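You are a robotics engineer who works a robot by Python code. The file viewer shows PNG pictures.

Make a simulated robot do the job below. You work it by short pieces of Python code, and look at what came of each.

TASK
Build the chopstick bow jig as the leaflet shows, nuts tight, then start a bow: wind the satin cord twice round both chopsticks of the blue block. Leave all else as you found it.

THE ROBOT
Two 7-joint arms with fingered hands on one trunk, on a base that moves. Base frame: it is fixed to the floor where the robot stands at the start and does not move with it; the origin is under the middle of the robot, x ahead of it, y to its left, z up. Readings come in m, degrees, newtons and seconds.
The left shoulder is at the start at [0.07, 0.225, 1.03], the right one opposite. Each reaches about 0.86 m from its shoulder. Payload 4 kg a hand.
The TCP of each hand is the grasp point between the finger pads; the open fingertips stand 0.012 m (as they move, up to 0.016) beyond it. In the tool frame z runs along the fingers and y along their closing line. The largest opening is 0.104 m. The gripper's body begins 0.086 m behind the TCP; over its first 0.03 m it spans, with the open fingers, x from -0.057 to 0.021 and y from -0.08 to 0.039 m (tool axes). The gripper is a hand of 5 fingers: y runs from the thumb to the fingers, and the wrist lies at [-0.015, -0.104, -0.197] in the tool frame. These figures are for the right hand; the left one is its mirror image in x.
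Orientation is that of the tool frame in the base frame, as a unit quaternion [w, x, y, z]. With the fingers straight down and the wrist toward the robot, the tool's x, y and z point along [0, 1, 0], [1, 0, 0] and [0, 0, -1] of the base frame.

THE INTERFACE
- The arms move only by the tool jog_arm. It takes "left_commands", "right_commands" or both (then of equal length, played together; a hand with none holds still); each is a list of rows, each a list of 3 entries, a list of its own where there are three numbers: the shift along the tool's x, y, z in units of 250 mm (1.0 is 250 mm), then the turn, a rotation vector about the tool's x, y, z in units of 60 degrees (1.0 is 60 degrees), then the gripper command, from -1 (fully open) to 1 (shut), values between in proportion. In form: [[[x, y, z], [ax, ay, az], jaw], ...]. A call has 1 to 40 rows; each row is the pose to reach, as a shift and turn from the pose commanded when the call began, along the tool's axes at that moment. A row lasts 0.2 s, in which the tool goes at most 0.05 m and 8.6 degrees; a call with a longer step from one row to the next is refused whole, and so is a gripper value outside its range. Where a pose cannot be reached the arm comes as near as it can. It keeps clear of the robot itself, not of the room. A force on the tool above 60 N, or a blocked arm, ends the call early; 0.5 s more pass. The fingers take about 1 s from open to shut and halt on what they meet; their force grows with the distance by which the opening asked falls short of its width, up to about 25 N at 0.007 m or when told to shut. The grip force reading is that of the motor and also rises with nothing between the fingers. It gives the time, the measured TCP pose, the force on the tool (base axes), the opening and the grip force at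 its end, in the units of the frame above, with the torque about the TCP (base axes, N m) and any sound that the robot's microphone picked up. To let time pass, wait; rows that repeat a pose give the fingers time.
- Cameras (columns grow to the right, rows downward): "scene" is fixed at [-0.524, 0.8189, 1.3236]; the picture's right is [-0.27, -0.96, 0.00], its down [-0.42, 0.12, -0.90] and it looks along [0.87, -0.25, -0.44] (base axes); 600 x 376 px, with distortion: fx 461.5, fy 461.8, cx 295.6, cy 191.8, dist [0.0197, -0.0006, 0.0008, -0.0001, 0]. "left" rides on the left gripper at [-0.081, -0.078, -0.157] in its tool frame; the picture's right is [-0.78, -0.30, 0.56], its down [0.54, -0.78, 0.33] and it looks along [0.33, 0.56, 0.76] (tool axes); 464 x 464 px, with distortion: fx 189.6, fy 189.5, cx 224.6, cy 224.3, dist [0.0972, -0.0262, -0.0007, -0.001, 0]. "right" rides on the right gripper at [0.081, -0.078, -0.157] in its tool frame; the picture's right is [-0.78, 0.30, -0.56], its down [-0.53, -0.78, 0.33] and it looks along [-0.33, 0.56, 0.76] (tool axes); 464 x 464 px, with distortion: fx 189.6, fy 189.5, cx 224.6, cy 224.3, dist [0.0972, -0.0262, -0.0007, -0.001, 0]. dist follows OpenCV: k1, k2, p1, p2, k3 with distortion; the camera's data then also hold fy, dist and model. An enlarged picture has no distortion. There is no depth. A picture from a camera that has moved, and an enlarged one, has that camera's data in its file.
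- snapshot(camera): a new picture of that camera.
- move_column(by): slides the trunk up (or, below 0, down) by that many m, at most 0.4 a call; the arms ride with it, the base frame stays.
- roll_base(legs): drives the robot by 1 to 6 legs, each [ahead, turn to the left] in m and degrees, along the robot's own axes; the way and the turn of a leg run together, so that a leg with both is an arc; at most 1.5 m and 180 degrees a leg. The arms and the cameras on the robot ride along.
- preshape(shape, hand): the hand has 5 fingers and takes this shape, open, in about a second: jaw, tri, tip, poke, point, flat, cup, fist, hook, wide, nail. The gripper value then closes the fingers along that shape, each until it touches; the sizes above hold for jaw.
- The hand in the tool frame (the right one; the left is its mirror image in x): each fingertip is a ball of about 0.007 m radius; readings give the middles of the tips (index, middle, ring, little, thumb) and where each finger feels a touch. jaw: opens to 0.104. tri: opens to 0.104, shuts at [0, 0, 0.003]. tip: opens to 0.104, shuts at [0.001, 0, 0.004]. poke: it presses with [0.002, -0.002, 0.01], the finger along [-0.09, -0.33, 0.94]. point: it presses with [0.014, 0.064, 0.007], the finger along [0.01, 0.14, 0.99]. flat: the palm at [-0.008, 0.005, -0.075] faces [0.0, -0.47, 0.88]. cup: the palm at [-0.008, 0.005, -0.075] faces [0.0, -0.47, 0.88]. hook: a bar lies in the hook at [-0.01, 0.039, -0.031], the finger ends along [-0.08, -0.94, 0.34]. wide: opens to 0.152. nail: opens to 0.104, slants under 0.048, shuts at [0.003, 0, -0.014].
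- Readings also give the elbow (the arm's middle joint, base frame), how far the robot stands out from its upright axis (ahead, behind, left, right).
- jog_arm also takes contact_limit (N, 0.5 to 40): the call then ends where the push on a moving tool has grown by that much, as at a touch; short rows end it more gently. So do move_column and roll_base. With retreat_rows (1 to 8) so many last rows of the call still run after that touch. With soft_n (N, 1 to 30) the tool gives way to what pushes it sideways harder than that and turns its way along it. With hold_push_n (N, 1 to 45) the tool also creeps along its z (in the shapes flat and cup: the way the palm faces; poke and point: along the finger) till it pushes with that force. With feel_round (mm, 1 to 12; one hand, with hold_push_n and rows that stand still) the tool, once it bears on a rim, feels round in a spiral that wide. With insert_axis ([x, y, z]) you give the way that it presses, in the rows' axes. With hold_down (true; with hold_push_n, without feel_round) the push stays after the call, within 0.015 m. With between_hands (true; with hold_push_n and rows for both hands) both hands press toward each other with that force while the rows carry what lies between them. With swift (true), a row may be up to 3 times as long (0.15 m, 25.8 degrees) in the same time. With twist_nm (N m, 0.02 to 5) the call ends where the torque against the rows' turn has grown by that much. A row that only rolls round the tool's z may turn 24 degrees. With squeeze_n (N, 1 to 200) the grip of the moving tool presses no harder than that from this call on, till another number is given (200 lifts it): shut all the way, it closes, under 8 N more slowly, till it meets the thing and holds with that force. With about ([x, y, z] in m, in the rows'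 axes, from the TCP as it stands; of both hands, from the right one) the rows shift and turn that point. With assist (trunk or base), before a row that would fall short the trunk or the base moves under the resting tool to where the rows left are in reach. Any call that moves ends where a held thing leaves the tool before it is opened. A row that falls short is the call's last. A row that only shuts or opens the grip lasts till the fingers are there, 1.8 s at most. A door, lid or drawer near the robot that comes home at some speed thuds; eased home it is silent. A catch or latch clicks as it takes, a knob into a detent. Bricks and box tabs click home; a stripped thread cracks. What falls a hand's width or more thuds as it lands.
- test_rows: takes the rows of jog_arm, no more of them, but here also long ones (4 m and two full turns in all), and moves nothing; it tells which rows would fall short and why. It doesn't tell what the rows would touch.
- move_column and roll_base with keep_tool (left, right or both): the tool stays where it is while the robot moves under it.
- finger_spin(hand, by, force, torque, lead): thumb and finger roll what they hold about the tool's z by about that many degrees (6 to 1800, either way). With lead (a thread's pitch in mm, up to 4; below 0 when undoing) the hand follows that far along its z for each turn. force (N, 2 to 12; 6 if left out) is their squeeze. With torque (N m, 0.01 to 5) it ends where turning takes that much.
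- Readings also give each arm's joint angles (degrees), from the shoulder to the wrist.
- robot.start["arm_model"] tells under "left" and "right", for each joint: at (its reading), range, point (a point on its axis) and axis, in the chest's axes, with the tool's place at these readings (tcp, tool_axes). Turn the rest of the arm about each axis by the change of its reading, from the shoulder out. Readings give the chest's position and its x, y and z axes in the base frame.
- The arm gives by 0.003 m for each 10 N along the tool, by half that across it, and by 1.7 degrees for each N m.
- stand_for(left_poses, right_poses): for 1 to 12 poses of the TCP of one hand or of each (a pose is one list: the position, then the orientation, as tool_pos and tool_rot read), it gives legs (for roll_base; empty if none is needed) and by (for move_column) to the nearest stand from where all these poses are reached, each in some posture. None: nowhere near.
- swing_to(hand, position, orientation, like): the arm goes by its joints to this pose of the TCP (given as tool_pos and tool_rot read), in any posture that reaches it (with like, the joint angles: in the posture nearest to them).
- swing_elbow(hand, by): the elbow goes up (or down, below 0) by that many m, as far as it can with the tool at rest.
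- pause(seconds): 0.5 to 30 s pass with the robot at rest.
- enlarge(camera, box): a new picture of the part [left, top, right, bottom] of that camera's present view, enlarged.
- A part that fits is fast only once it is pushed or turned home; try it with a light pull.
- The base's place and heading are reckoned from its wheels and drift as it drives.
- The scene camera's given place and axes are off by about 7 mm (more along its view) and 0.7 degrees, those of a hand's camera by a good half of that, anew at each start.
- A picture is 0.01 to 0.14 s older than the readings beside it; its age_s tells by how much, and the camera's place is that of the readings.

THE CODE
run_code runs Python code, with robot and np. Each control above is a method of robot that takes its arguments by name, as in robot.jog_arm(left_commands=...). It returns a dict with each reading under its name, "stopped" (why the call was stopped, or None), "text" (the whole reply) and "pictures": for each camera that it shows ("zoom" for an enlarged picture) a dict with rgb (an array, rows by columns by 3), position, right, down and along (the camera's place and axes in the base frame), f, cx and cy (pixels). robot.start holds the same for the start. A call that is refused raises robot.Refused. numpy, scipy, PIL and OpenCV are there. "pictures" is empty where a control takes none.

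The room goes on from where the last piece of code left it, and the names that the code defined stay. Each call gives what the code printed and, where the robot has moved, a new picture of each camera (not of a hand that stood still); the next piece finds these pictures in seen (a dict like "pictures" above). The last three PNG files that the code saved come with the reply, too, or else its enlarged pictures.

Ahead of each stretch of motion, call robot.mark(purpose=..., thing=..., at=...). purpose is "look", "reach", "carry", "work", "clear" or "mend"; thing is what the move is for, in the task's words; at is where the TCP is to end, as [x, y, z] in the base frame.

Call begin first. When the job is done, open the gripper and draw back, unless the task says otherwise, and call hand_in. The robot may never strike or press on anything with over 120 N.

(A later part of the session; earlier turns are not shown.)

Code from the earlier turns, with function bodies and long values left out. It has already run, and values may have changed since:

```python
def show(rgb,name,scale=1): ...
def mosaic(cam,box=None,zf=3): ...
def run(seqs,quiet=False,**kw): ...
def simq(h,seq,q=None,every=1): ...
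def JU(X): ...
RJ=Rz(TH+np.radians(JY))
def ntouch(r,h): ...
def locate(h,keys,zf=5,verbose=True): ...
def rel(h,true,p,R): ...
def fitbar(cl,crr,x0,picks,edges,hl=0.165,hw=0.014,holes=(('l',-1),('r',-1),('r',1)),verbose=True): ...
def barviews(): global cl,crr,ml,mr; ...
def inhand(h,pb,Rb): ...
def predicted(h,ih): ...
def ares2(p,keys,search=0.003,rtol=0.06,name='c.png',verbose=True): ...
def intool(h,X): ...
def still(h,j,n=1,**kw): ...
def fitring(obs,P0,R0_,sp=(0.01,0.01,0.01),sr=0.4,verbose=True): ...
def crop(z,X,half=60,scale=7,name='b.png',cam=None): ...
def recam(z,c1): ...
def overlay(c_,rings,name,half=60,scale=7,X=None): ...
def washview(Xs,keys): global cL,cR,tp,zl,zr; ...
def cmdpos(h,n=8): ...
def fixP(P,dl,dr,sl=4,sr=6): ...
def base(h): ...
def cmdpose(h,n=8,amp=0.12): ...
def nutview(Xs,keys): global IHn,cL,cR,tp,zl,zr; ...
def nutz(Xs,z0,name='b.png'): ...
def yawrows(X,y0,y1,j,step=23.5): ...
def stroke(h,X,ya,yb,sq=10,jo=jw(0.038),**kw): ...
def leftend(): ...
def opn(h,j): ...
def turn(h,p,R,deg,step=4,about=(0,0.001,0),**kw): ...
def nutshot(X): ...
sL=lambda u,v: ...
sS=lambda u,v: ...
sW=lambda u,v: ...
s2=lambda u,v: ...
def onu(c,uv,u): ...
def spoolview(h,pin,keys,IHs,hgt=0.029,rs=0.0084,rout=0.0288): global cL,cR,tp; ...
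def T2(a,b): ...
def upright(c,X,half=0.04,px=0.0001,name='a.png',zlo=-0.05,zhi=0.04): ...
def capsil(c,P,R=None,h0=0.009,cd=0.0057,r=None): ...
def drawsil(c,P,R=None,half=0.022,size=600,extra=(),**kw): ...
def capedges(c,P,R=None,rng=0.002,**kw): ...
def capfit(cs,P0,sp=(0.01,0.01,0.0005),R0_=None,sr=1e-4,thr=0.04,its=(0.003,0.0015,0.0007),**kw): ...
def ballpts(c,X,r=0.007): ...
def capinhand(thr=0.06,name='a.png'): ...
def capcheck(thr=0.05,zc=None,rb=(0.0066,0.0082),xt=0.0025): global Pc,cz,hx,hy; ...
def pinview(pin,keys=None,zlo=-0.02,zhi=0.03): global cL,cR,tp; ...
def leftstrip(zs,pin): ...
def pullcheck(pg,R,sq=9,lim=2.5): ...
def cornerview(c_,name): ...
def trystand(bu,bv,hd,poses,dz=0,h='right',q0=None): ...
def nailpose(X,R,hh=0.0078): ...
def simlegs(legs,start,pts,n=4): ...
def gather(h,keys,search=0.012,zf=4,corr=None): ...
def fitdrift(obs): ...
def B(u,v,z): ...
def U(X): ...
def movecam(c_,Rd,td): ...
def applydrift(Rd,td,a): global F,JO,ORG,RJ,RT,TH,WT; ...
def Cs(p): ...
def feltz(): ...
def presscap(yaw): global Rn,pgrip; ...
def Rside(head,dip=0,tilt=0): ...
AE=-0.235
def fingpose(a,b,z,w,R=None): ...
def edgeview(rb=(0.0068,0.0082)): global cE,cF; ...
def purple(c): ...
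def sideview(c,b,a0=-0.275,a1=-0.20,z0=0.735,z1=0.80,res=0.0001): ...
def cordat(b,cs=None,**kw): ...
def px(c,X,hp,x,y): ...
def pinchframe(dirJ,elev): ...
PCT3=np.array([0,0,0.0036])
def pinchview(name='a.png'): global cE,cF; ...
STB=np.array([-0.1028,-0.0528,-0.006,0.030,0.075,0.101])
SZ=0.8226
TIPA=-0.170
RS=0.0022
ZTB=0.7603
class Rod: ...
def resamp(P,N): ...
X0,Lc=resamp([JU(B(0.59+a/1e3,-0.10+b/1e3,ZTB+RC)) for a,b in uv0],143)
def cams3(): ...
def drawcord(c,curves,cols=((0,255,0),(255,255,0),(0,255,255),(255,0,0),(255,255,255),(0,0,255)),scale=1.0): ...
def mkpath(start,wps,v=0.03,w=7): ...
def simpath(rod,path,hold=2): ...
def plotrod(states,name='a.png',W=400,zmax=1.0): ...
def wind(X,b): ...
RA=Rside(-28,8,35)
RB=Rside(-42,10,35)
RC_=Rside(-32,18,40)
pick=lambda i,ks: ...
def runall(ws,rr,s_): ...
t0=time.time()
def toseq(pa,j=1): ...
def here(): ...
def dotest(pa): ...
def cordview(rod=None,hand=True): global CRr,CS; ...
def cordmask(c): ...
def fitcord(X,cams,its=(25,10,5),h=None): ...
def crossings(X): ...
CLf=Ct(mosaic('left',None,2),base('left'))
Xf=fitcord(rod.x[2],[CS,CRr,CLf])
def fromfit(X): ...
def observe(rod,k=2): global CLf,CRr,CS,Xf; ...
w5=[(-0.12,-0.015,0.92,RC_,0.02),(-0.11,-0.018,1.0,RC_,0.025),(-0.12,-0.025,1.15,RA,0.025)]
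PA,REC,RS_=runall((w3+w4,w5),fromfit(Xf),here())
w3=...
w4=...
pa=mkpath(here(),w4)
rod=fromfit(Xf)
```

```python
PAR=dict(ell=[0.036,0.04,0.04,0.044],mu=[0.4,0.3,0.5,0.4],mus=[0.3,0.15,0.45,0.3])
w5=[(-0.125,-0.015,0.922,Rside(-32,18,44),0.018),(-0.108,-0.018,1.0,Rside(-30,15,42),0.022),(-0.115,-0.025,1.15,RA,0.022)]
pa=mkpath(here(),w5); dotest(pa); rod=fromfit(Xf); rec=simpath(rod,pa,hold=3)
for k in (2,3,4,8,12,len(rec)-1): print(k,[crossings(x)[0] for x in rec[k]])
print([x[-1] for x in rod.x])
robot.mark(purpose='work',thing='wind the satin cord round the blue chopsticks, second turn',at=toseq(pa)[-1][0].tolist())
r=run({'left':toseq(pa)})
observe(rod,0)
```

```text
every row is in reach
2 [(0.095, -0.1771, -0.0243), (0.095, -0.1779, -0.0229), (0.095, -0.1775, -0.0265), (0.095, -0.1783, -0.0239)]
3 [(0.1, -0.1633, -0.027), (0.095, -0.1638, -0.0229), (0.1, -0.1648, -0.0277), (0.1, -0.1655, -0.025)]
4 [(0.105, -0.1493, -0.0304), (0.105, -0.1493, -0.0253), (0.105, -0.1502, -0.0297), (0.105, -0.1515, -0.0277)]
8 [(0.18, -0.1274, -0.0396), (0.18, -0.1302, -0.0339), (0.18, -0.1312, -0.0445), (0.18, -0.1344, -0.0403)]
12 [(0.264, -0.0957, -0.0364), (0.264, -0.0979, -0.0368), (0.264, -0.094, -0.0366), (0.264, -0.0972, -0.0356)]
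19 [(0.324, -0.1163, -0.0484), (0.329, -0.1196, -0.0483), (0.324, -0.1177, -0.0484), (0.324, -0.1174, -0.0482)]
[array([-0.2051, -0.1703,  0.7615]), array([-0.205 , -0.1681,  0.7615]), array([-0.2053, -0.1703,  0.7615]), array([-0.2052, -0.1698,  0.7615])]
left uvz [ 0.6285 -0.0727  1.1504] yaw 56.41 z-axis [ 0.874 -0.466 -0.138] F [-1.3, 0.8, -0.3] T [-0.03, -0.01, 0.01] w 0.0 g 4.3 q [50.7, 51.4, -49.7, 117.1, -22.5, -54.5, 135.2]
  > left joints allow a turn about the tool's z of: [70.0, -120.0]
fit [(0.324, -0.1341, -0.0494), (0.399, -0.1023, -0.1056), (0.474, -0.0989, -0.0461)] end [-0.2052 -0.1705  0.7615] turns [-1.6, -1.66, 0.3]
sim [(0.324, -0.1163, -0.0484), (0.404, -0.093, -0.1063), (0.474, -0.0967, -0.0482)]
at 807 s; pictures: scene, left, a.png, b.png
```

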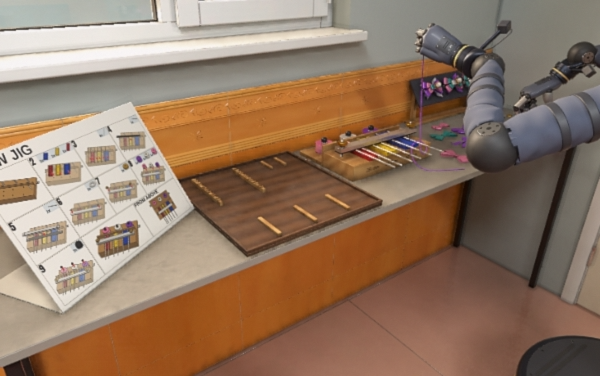

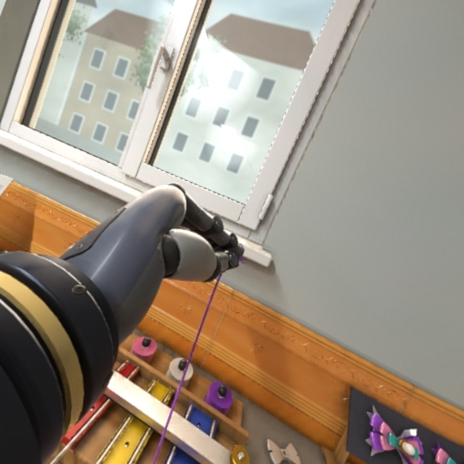

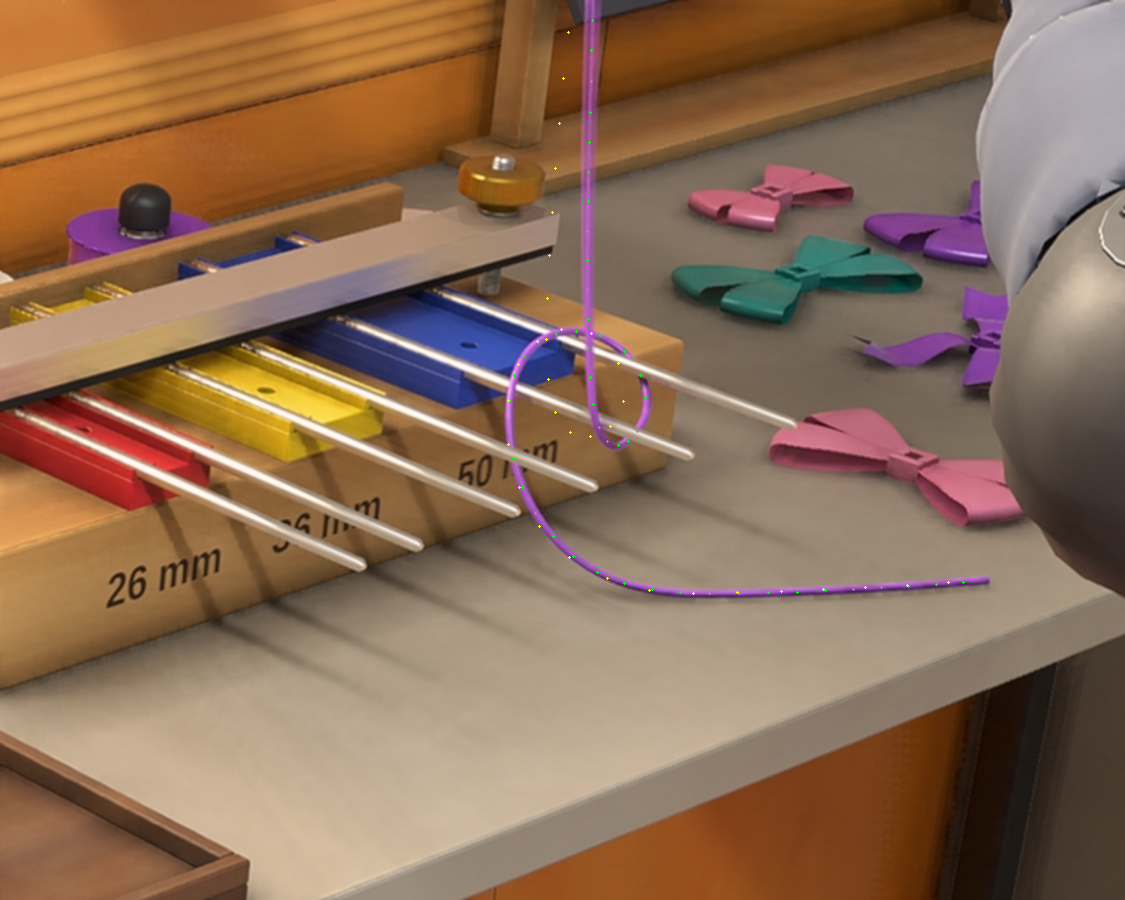

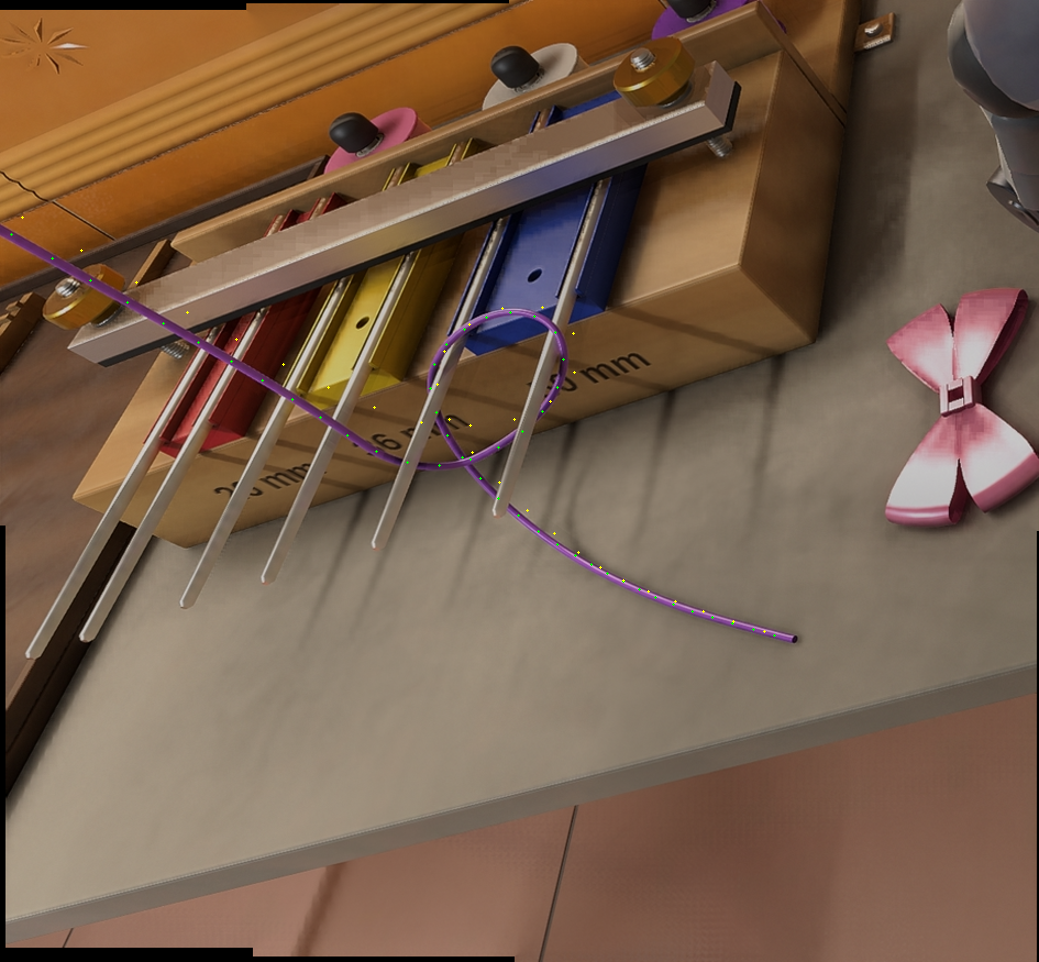

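```python
w6a=[(-0.06,-0.015,1.15,RA,0.018),(-0.02,-0.03,1.143,RA,0.018)]
pa=mkpath(here(),w6a); dotest(pa); rod=fromfit(Xf); rec=simpath(rod,pa,hold=3)
print([crossings(x) for x in rod.x]); print([x[-1] for x in rod.x])
r=run({'left':toseq(pa)})
observe(rod,0)
```

```text
every row is in reach
[[(0.324, -0.0734, -0.0487), (0.404, -0.0995, -0.1065), (0.474, -0.1111, -0.048)], [(0.324, -0.0733, -0.0489), (0.419, -0.1096, -0.1069), (0.489, -0.1276, -0.048)], [(0.324, -0.0737, -0.0487), (0.404, -0.0977, -0.1065), (0.479, -0.1052, -0.0482)], [(0.324, -0.0738, -0.0488), (0.414, -0.1066, -0.1066), (0.489, -0.1295, -0.0477)]]
[array([-0.2056, -0.1691,  0.7615]), array([-0.2062, -0.1652,  0.7615]), array([-0.2059, -0.1692,  0.7615]), array([-0.2071, -0.1669,  0.7615])]
left uvz [ 0.7232 -0.0774  1.143 ] yaw 56.45 z-axis [ 0.875 -0.464 -0.14 ] F [-0.5, 0.6, -0.3] T [-0.01, -0.03, -0.02] w 0.0 g 3.9 q [56.7, 39.7, -50.4, 94.6, -25.9, -42.8, 135.5]
  > left joints allow a turn about the tool's z of: [40.0, -230.0]
fit [(0.329, -0.0842, -0.0542), (0.414, -0.1026, -0.1043), (0.484, -0.098, -0.0467)] end [-0.2004 -0.1619  0.7614] turns [-1.59, -0.66, 0.3]
sim [(0.324, -0.0734, -0.0487), (0.404, -0.0995, -0.1065), (0.474, -0.1111, -0.048)]
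at 809 s; pictures: scene, left, a.png, b.png
```

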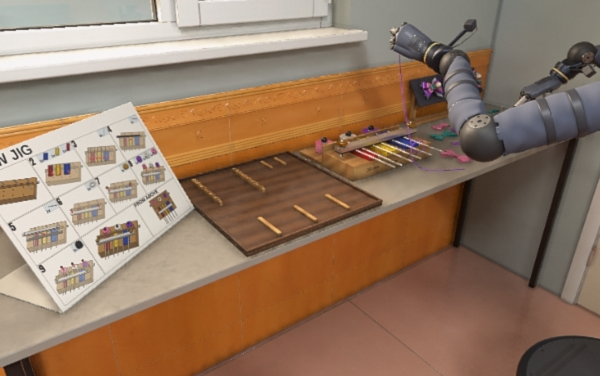

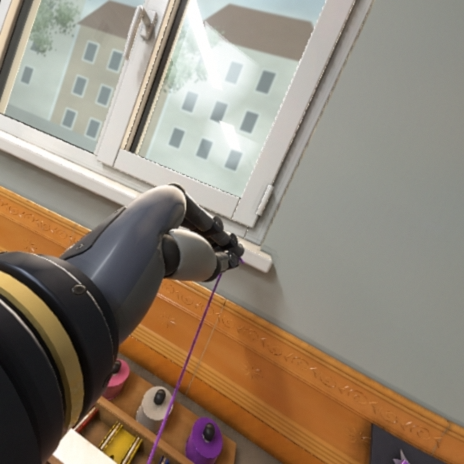

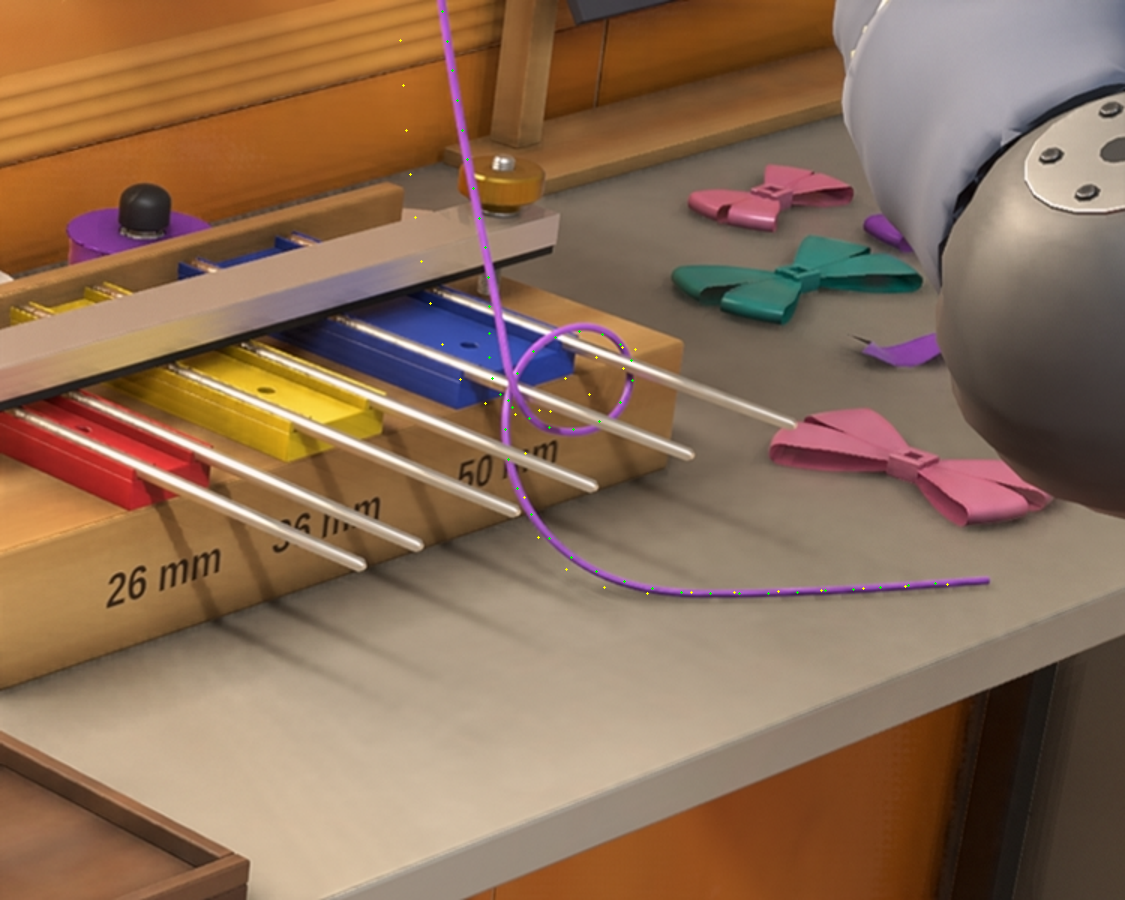

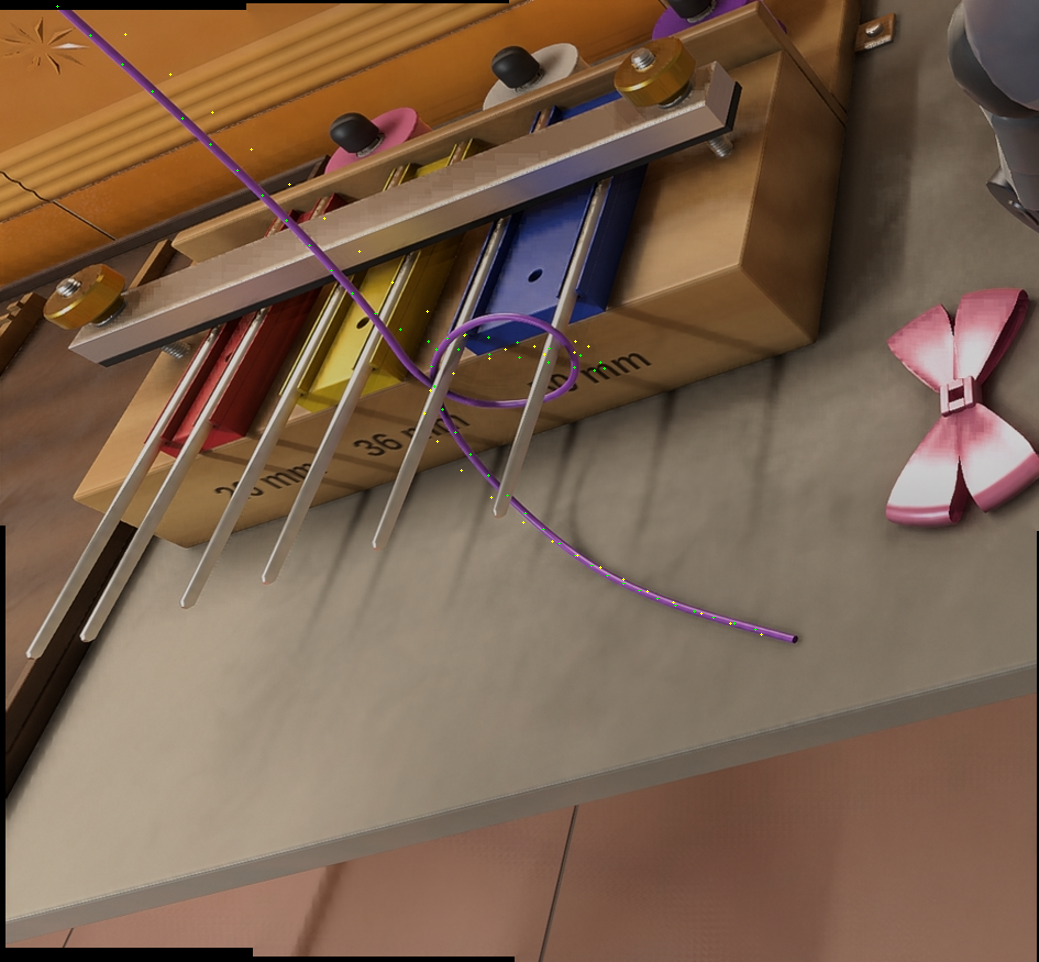

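```python
Xprev=fromfit(rec[0][0]); _=simpath(Xprev,mkpath(pa[0],[(-0.09,-0.025,1.148,RA,0.018)]),hold=2); X=Xprev.x[0].copy(); k0=int(crossings(X)[0][0]/(Lc/142))
X[:k0]+=(here()[0]-X[0])*np.linspace(1,0,k0)[:,None]
Xf=fitcord(X,[CS,CRr,CLf],its=(12,8,4)); print(crossings(Xf),[round(wind(Xf,b),2) for b in STB[:3]])
show(np.rot90(drawcord(CRr,[Xf],scale=1.1),1)[200:750,250:900],'b.png',1.5)
w6=[(-0.06,-0.12,1.142,Rside(-35,10,38),0.022),(-0.088,-0.225,1.085,Rside(-40,12,42),0.025),(-0.10,-0.255,1.015,Rside(-40,15,46),0.025),(-0.108,-0.245,0.955,Rside(-38,18,50),0.025)]
RD=Rside(-20,35,60)
w7=[(-0.168,-0.205,0.91,Rside(-32,22,55),0.025),(-0.212,-0.13,0.865,Rside(-26,28,60),0.025),(-0.212,-0.02,0.82,RD,0.025),(-0.205,0.09,0.795,RD,0.02)]
PA,REC,RS_=runall((w6,w7),fromfit(Xf),here()); rf=RS_[-1].copy(); rf.free(1.5)
plotrod(pick(0,[5,8,11,14,-1])+pick(1,[3,6,9,12,15,-1])+[('free',rf.x)],zmax=0.93); dotest(PA[0]+PA[1][:40-len(PA[0])]); print([crossings(x) for x in rf.x])
```

```text
[(0.329, -0.1007, -0.049), (0.404, -0.099, -0.1056), (0.479, -0.0983, -0.0461)] [-1.6, -1.66, 0.3]
every row is in reach
[[(0.249, -0.1023, -0.1073), (0.319, -0.0861, -0.0492), (0.409, -0.094, -0.1066), (0.479, -0.1079, -0.0482)], [(0.419, -0.1012, -0.1082), (0.489, -0.1245, -0.0479)], [(0.244, -0.0961, -0.1074), (0.314, -0.0827, -0.0491), (0.409, -0.0961, -0.1067), (0.479, -0.1113, -0.048)], [(0.244, -0.118, -0.1075), (0.319, -0.0917, -0.049), (0.419, -0.0981, -0.1065), (0.494, -0.1244, -0.0481)]]
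at 809 s; pictures: scene, b.png, a.png
```

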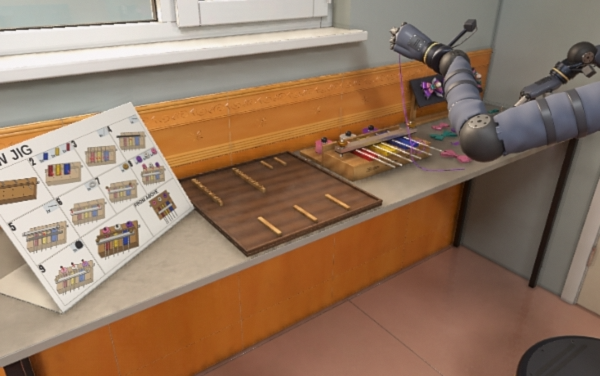

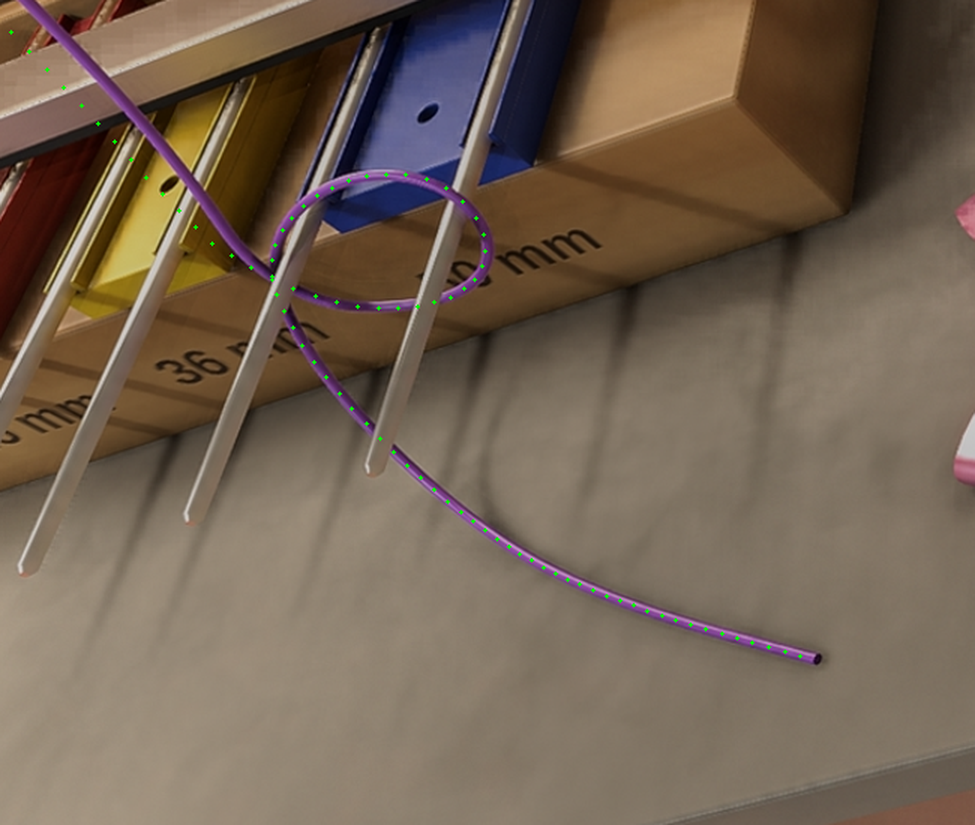

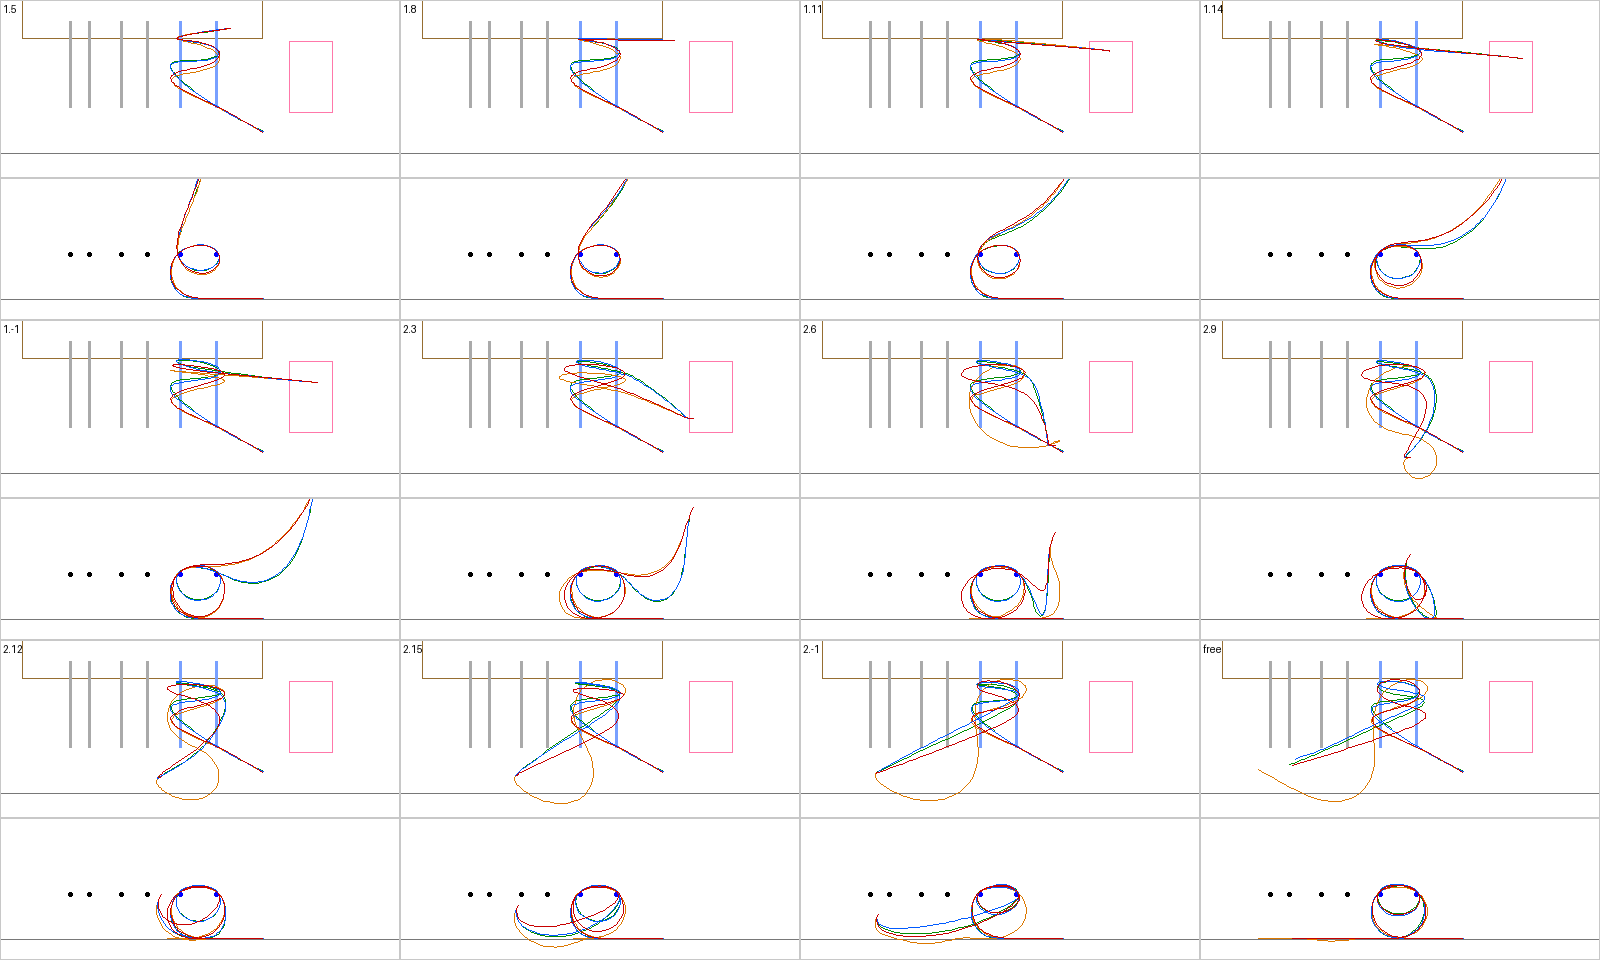

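```python
HS=np.array([[-0.008,0,0.003,0.008],[0.009,0.003,0.004,0.008],[0,-0.006,0.003,0.009],[-0.008,0.012,-0.014,0.009],[0.009,0.016,-0.014,0.009],[-0.01,0.028,-0.04,0.01],[0.009,0.032,-0.042,0.01],[0.027,0.025,-0.04,0.01],[0.027,0.0,-0.042,0.01],[0.045,0.022,-0.05,0.01],[0.04,0,-0.05,0.01],[0.047,0.018,-0.075,0.013],[-0.01,0.027,-0.08,0.013],[0.02,0.027,-0.085,0.013],[0.04,-0.01,-0.10,0.02],[0.035,-0.04,-0.12,0.022],[0,-0.028,-0.012,0.01],[-0.003,-0.042,-0.045,0.014],[-0.005,-0.035,-0.075,0.02],[0.015,-0.06,-0.145,0.038],[0.015,-0.104,-0.197,0.045],[-0.081,-0.078,-0.157,0.03]])
def clear(pa):
    pr,Rr_=base('right'); HR=np.array([JU(pr+Rr_@(h[:3]*[-1,1,1])) for h in np.vstack([HS,[[-0.005,0.052,-0.045,0.01]]])]); rr_=np.r_[HS[:,3],0.01]; out=[]
    for p,R in pa:
        Pn=p+(HS[:,:3]-PCT3)@(RJ.T@R).T; r_=HS[:,3]
        ds=np.min(np.sqrt(np.minimum(Pn[:,0]-TIPA,0)[:,None]**2+(Pn[:,1,None]-STB)**2+(Pn[:,2,None]-SZ)**2)-r_[:,None]-RS)
        dt_=np.min(np.hypot(np.minimum(Pn[:,0]-AE,0),np.maximum(Pn[:,2]-ZTB,0))-r_)
        db=np.min(np.linalg.norm(np.maximum(np.abs(Pn-[-0.128,-0.235,0.768])-[0.052,0.035,0.01],0),axis=1)-r_)
        dh=np.min(np.linalg.norm(Pn[:,None]-HR[None],axis=2)-r_[:,None]-rr_[None]); out.append([ds,dt_,db,dh])
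    return np.round(np.min(out,0),3)
w6=[(-0.065,-0.125,1.145,Rside(-35,10,38),0.022),(-0.092,-0.24,1.09,Rside(-40,12,42),0.025),(-0.102,-0.29,1.01,Rside(-42,15,46),0.025),(-0.106,-0.295,0.93,Rside(-42,18,50),0.025),(-0.11,-0.262,0.875,Rside(-38,22,55),0.022)]
w7=[(-0.165,-0.21,0.845,Rside(-32,26,60),0.022),(-0.212,-0.135,0.822,Rside(-26,32,62),0.022),(-0.21,-0.03,0.805,RD,0.022),(-0.20,0.07,0.797,RD,0.02)]
PA,REC,RS_=runall((w6,w7),fromfit(Xf),here()); rf=RS_[-1].copy(); rf.free(1.5); print([len(x) for x in PA],clear(PA[0]),clear(PA[1]))
plotrod(pick(0,[11,14,17,19,-1])+pick(1,[3,6,9,12,15,-1])+[('free',rf.x)],zmax=0.93); dotest(PA[0]); print([crossings(x) for x in rf.x])
q=simq('left',toseq(PA[0]+PA[1]),every=5)
```

```text
[23, 20] [0.071 0.079 0.071 0.055] [0.024 0.016 0.044 0.078]
every row is in reach
[[(0.249, -0.0891, -0.107), (0.319, -0.0817, -0.0492), (0.414, -0.0939, -0.1066), (0.479, -0.1095, -0.048)], [(0.244, -0.1099, -0.1071), (0.314, -0.0936, -0.049), (0.429, -0.1091, -0.1066), (0.499, -0.1321, -0.0484)], [(0.244, -0.087, -0.1071), (0.314, -0.0813, -0.0492), (0.409, -0.0991, -0.1066), (0.479, -0.1074, -0.0483)], [(0.234, -0.0997, -0.1074), (0.304, -0.0832, -0.0487), (0.424, -0.1036, -0.1067), (0.494, -0.1256, -0.0484)]]
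0 [ 57.  40. -51.  95. -26. -43. 135.] [0.27 0.14 1.02]
5 [ 58.  36. -55. 103. -24. -47. 130.] [0.28 0.12 1.01]
10 [ 55.  25. -61. 101. -34. -49. 129.] [0.3  0.06 0.98]
15 [ 48.  18. -67.  91. -50. -44. 135.] [0.29 0.02 0.94]
20 [ 42.  19. -71.  83. -65. -42. 144.] [0.26 0.03 0.92]
25 [ 38.  25. -72.  89. -65. -46. 139.] [0.24 0.06 0.91]
30 [ 30.  38. -73. 104. -61. -53. 131.] [0.18 0.13 0.92]
35 [ 26.  50. -71. 107. -59. -55. 136.] [0.15 0.18 0.95]
40 [ 25.  61. -69. 102. -65. -49. 152.] [0.12 0.21 0.99]
42 [ 25.  62. -68. 100. -67. -47. 156.] [0.12 0.22 1.  ]
at 809 s; pictures: scene, a.png
```

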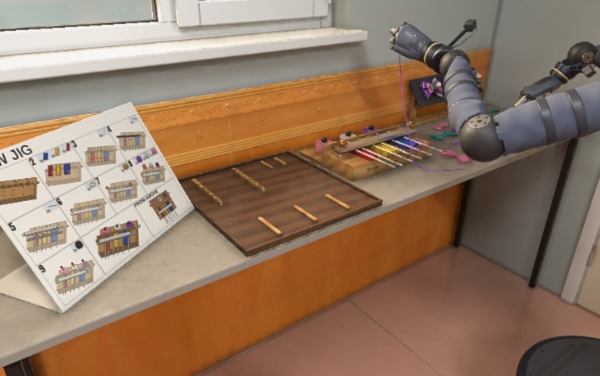

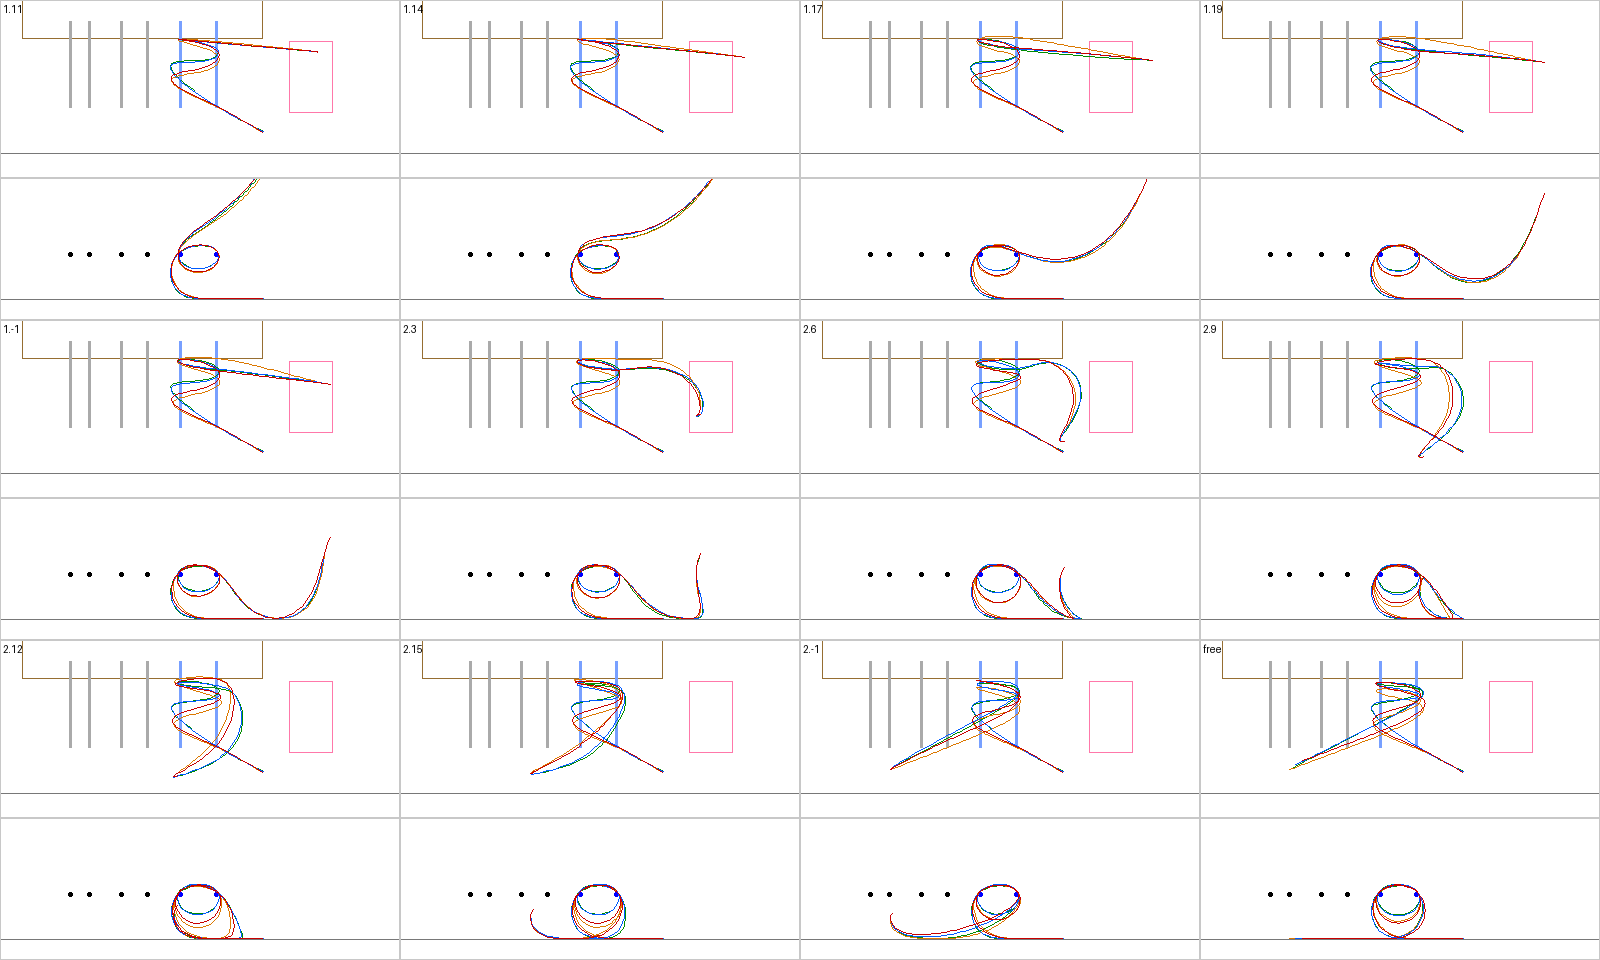

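```python
import inspect, time
cordview()
print(here()[0], crossings(Xf))
show(mosaic('left',None,2)['rgb'],'c.png',1)
```

```text
[-0.02   -0.0299  1.1431] [(0.329, -0.1007, -0.049), (0.404, -0.099, -0.1056), (0.479, -0.0983, -0.0461)]
at 809 s; pictures: a.png, b.png, c.png
```

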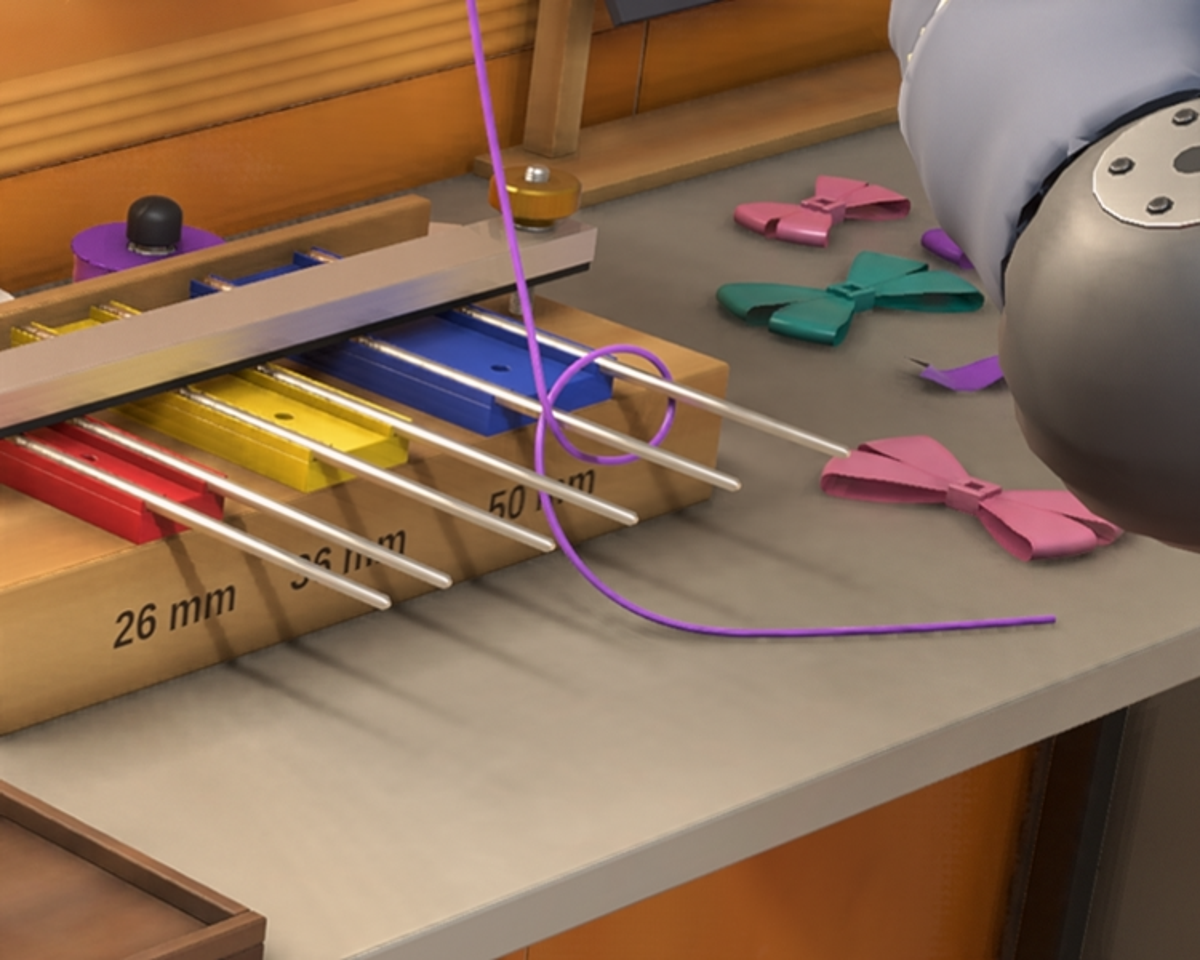

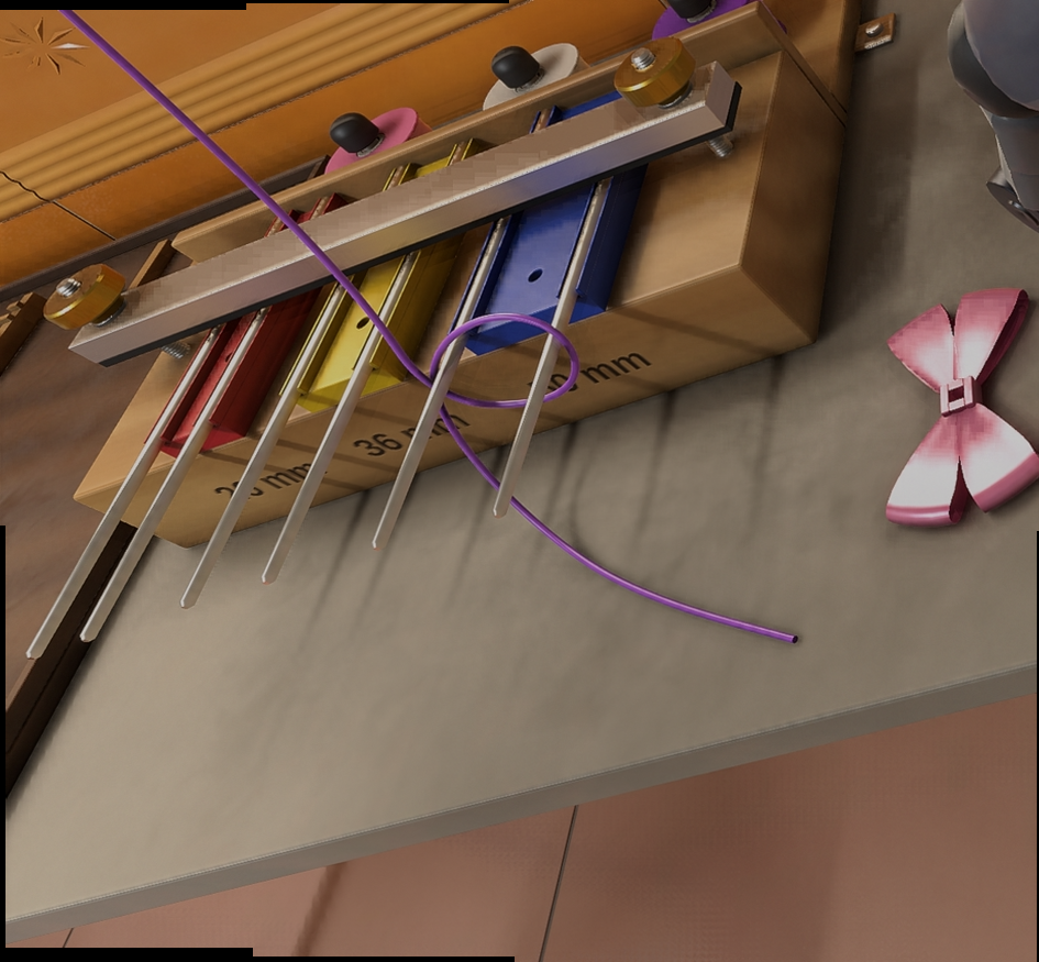

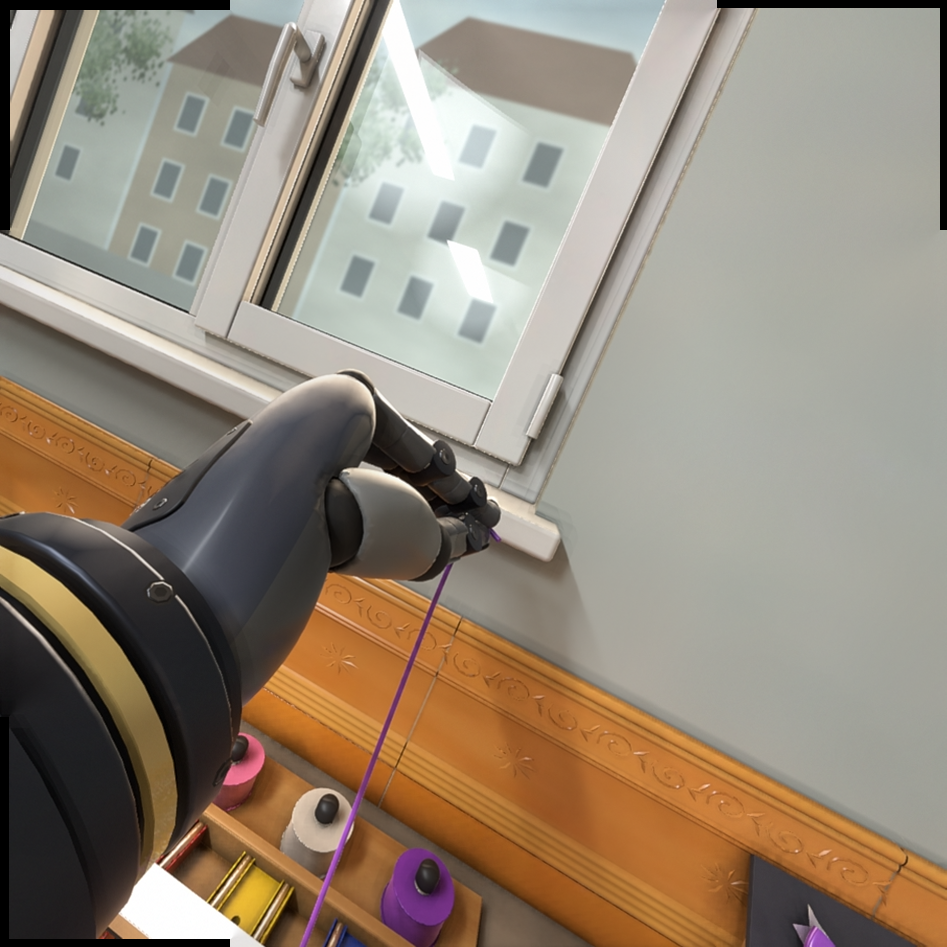

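```python
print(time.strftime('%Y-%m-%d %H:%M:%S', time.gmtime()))
import matplotlib
def tryw(ws,X0,name='a.png'):
    st=here(); rod=fromfit(X0); outs=[]
    for w in ws:
        pa=mkpath(st,w); rec=simpath(rod,pa,hold=3); st=pa[-1]
        print(len(pa),'rows; clear',clear(pa)); 
        for k in range(4): print('  ',crossings(rod.x[k]),[round(wind(rod.x[k],b),2) for b in STB[:3]])
        outs.append(rod.x.copy())
    return rod,outs
t0=time.time()
rod,outs=tryw([w6,w7],Xf); print(time.time()-t0)
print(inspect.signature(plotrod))
```

```text
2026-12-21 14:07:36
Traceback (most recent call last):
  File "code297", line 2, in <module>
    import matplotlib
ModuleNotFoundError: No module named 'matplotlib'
at 809 s; pictures: none, as the robot has not moved
```

```python
def tryw(ws,X0,name='a.png'):
    st=here(); rod=fromfit(X0); outs=[]
    for w in ws:
        pa=mkpath(st,w); rec=simpath(rod,pa,hold=3); st=pa[-1]
        print(len(pa),'rows; clear',clear(pa)); 
        for k in range(4): print('  ',crossings(rod.x[k]),[round(wind(rod.x[k],b),2) for b in STB[:3]])
        outs.append(rod.x.copy())
    return rod,outs
t0=time.time()
rod,outs=tryw([w6,w7],Xf); print(time.time()-t0)
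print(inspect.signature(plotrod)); print(PAR)
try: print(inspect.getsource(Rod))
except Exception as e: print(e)
```

```text
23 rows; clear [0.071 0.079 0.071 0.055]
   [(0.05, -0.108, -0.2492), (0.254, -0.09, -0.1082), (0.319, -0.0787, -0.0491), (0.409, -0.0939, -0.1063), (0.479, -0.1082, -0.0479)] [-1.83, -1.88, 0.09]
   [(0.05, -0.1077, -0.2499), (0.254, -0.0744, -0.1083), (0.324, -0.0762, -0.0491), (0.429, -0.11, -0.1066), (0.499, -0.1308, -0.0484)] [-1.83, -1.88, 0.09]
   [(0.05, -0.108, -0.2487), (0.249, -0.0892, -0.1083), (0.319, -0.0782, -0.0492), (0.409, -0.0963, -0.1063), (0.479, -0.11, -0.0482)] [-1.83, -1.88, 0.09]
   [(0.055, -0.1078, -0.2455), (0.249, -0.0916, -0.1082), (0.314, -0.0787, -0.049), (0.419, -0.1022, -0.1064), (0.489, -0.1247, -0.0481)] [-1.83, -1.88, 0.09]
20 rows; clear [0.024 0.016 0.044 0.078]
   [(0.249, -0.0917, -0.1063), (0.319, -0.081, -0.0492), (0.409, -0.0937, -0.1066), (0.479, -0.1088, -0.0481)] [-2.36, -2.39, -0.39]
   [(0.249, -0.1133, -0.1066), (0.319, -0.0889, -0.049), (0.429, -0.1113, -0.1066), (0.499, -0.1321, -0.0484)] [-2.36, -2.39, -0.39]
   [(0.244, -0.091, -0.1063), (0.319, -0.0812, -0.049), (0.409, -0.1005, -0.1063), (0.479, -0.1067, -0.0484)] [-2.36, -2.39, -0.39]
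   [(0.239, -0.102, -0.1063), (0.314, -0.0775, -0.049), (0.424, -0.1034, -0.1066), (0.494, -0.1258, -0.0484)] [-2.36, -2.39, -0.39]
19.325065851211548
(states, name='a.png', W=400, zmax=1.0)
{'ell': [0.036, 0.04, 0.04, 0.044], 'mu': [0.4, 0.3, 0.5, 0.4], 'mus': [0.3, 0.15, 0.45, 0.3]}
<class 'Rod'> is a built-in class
at 809 s; pictures: none, as the robot has not moved
```

```python
w6b=[(-0.078,-0.125,1.145,Rside(-35,10,38),0.022),(-0.106,-0.24,1.09,Rside(-40,12,42),0.025),(-0.114,-0.295,1.01,Rside(-42,15,46),0.025),(-0.116,-0.30,0.935,Rside(-42,18,50),0.025),(-0.12,-0.268,0.885,Rside(-38,22,55),0.022)]
rod,outs=tryw([w6b,w7],Xf)
plotrod([o[k] for o in outs for k in (0,1)],'a.png')
pa=mkpath(here(),w6b); dotest(pa)
```

```text
23 rows; clear [0.084 0.091 0.081 0.055]
   [(0.065, -0.1175, -0.2468), (0.249, -0.0999, -0.1086), (0.319, -0.0825, -0.0492), (0.409, -0.0934, -0.1064), (0.479, -0.1081, -0.0478)] [-1.82, -1.88, 0.09]
   [(0.065, -0.1154, -0.2476), (0.254, -0.0804, -0.1085), (0.324, -0.0803, -0.0491), (0.429, -0.1083, -0.1066), (0.499, -0.1311, -0.0484)] [-1.82, -1.88, 0.09]
   [(0.065, -0.1174, -0.2471), (0.249, -0.0999, -0.1086), (0.319, -0.0819, -0.0493), (0.409, -0.0955, -0.1063), (0.479, -0.1103, -0.0482)] [-1.82, -1.88, 0.09]
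   [(0.065, -0.1183, -0.2464), (0.239, -0.1119, -0.1089), (0.314, -0.0894, -0.0491), (0.419, -0.1018, -0.1066), (0.489, -0.1238, -0.0482)] [-1.82, -1.88, 0.09]
21 rows; clear [0.024 0.016 0.044 0.078]
   [(0.249, -0.1005, -0.1064), (0.319, -0.0856, -0.0492), (0.409, -0.0933, -0.1066), (0.479, -0.1095, -0.0481)] [-2.36, -2.39, -0.39]
   [(0.249, -0.1108, -0.1066), (0.319, -0.0866, -0.049), (0.429, -0.1104, -0.1066), (0.499, -0.1319, -0.0485)] [-2.36, -2.39, -0.39]
   [(0.244, -0.0996, -0.1063), (0.319, -0.0842, -0.049), (0.409, -0.0959, -0.1066), (0.479, -0.1059, -0.0483)] [-2.36, -2.39, -0.39]
   [(0.234, -0.115, -0.1064), (0.309, -0.0879, -0.0489), (0.419, -0.1016, -0.1068), (0.494, -0.1233, -0.0481)] [-2.36, -2.39, -0.39]
Traceback (most recent call last):
  File "code299", line 3, in <module>
    plotrod([o[k] for o in outs for k in (0,1)],'a.png')
    ~~~~~~~^^^^^^^^^^^^^^^^^^^^^^^^^^^^^^^^^^^^^^^^^^^^^
ValueError: too many values to unpack (expected 2)
at 809 s; pictures: none, as the robot has not moved
```

```python
pa=mkpath(here(),w6b); dotest(pa)
rod=fromfit(Xf); _=simpath(rod,pa,hold=3)
robot.mark(purpose='work',thing='satin cord: second pass over both chopsticks of the blue block',at=toseq(pa)[-1][0].tolist())
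r=run({'left':toseq(pa)})
observe(rod,0)
```

```text
every row is in reach
left uvz [ 0.6296 -0.3171  0.8867] yaw 24.20 z-axis [ 0.733 -0.57  -0.372] F [0.1, 0.0, -1.1] T [0.03, -0.03, -0.01] w 0.0 g 4.0 q [42.5, 20.8, -73.5, 85.4, -63.3, -45.3, 141.5]
  > left joints allow a turn about the tool's z of: [170.0, -130.0]
fit [(0.065, -0.1225, -0.2456), (0.254, -0.1178, -0.1098), (0.324, -0.0897, -0.0558), (0.404, -0.0857, -0.113), (0.484, -0.0998, -0.0481)] end [-0.2017 -0.1643  0.7615] turns [-1.82, -0.88, 0.1]
sim [(0.065, -0.1175, -0.2468), (0.249, -0.0999, -0.1086), (0.319, -0.0825, -0.0492), (0.409, -0.0934, -0.1064), (0.479, -0.1081, -0.0478)]
at 814 s; pictures: scene, left, a.png, b.png
```

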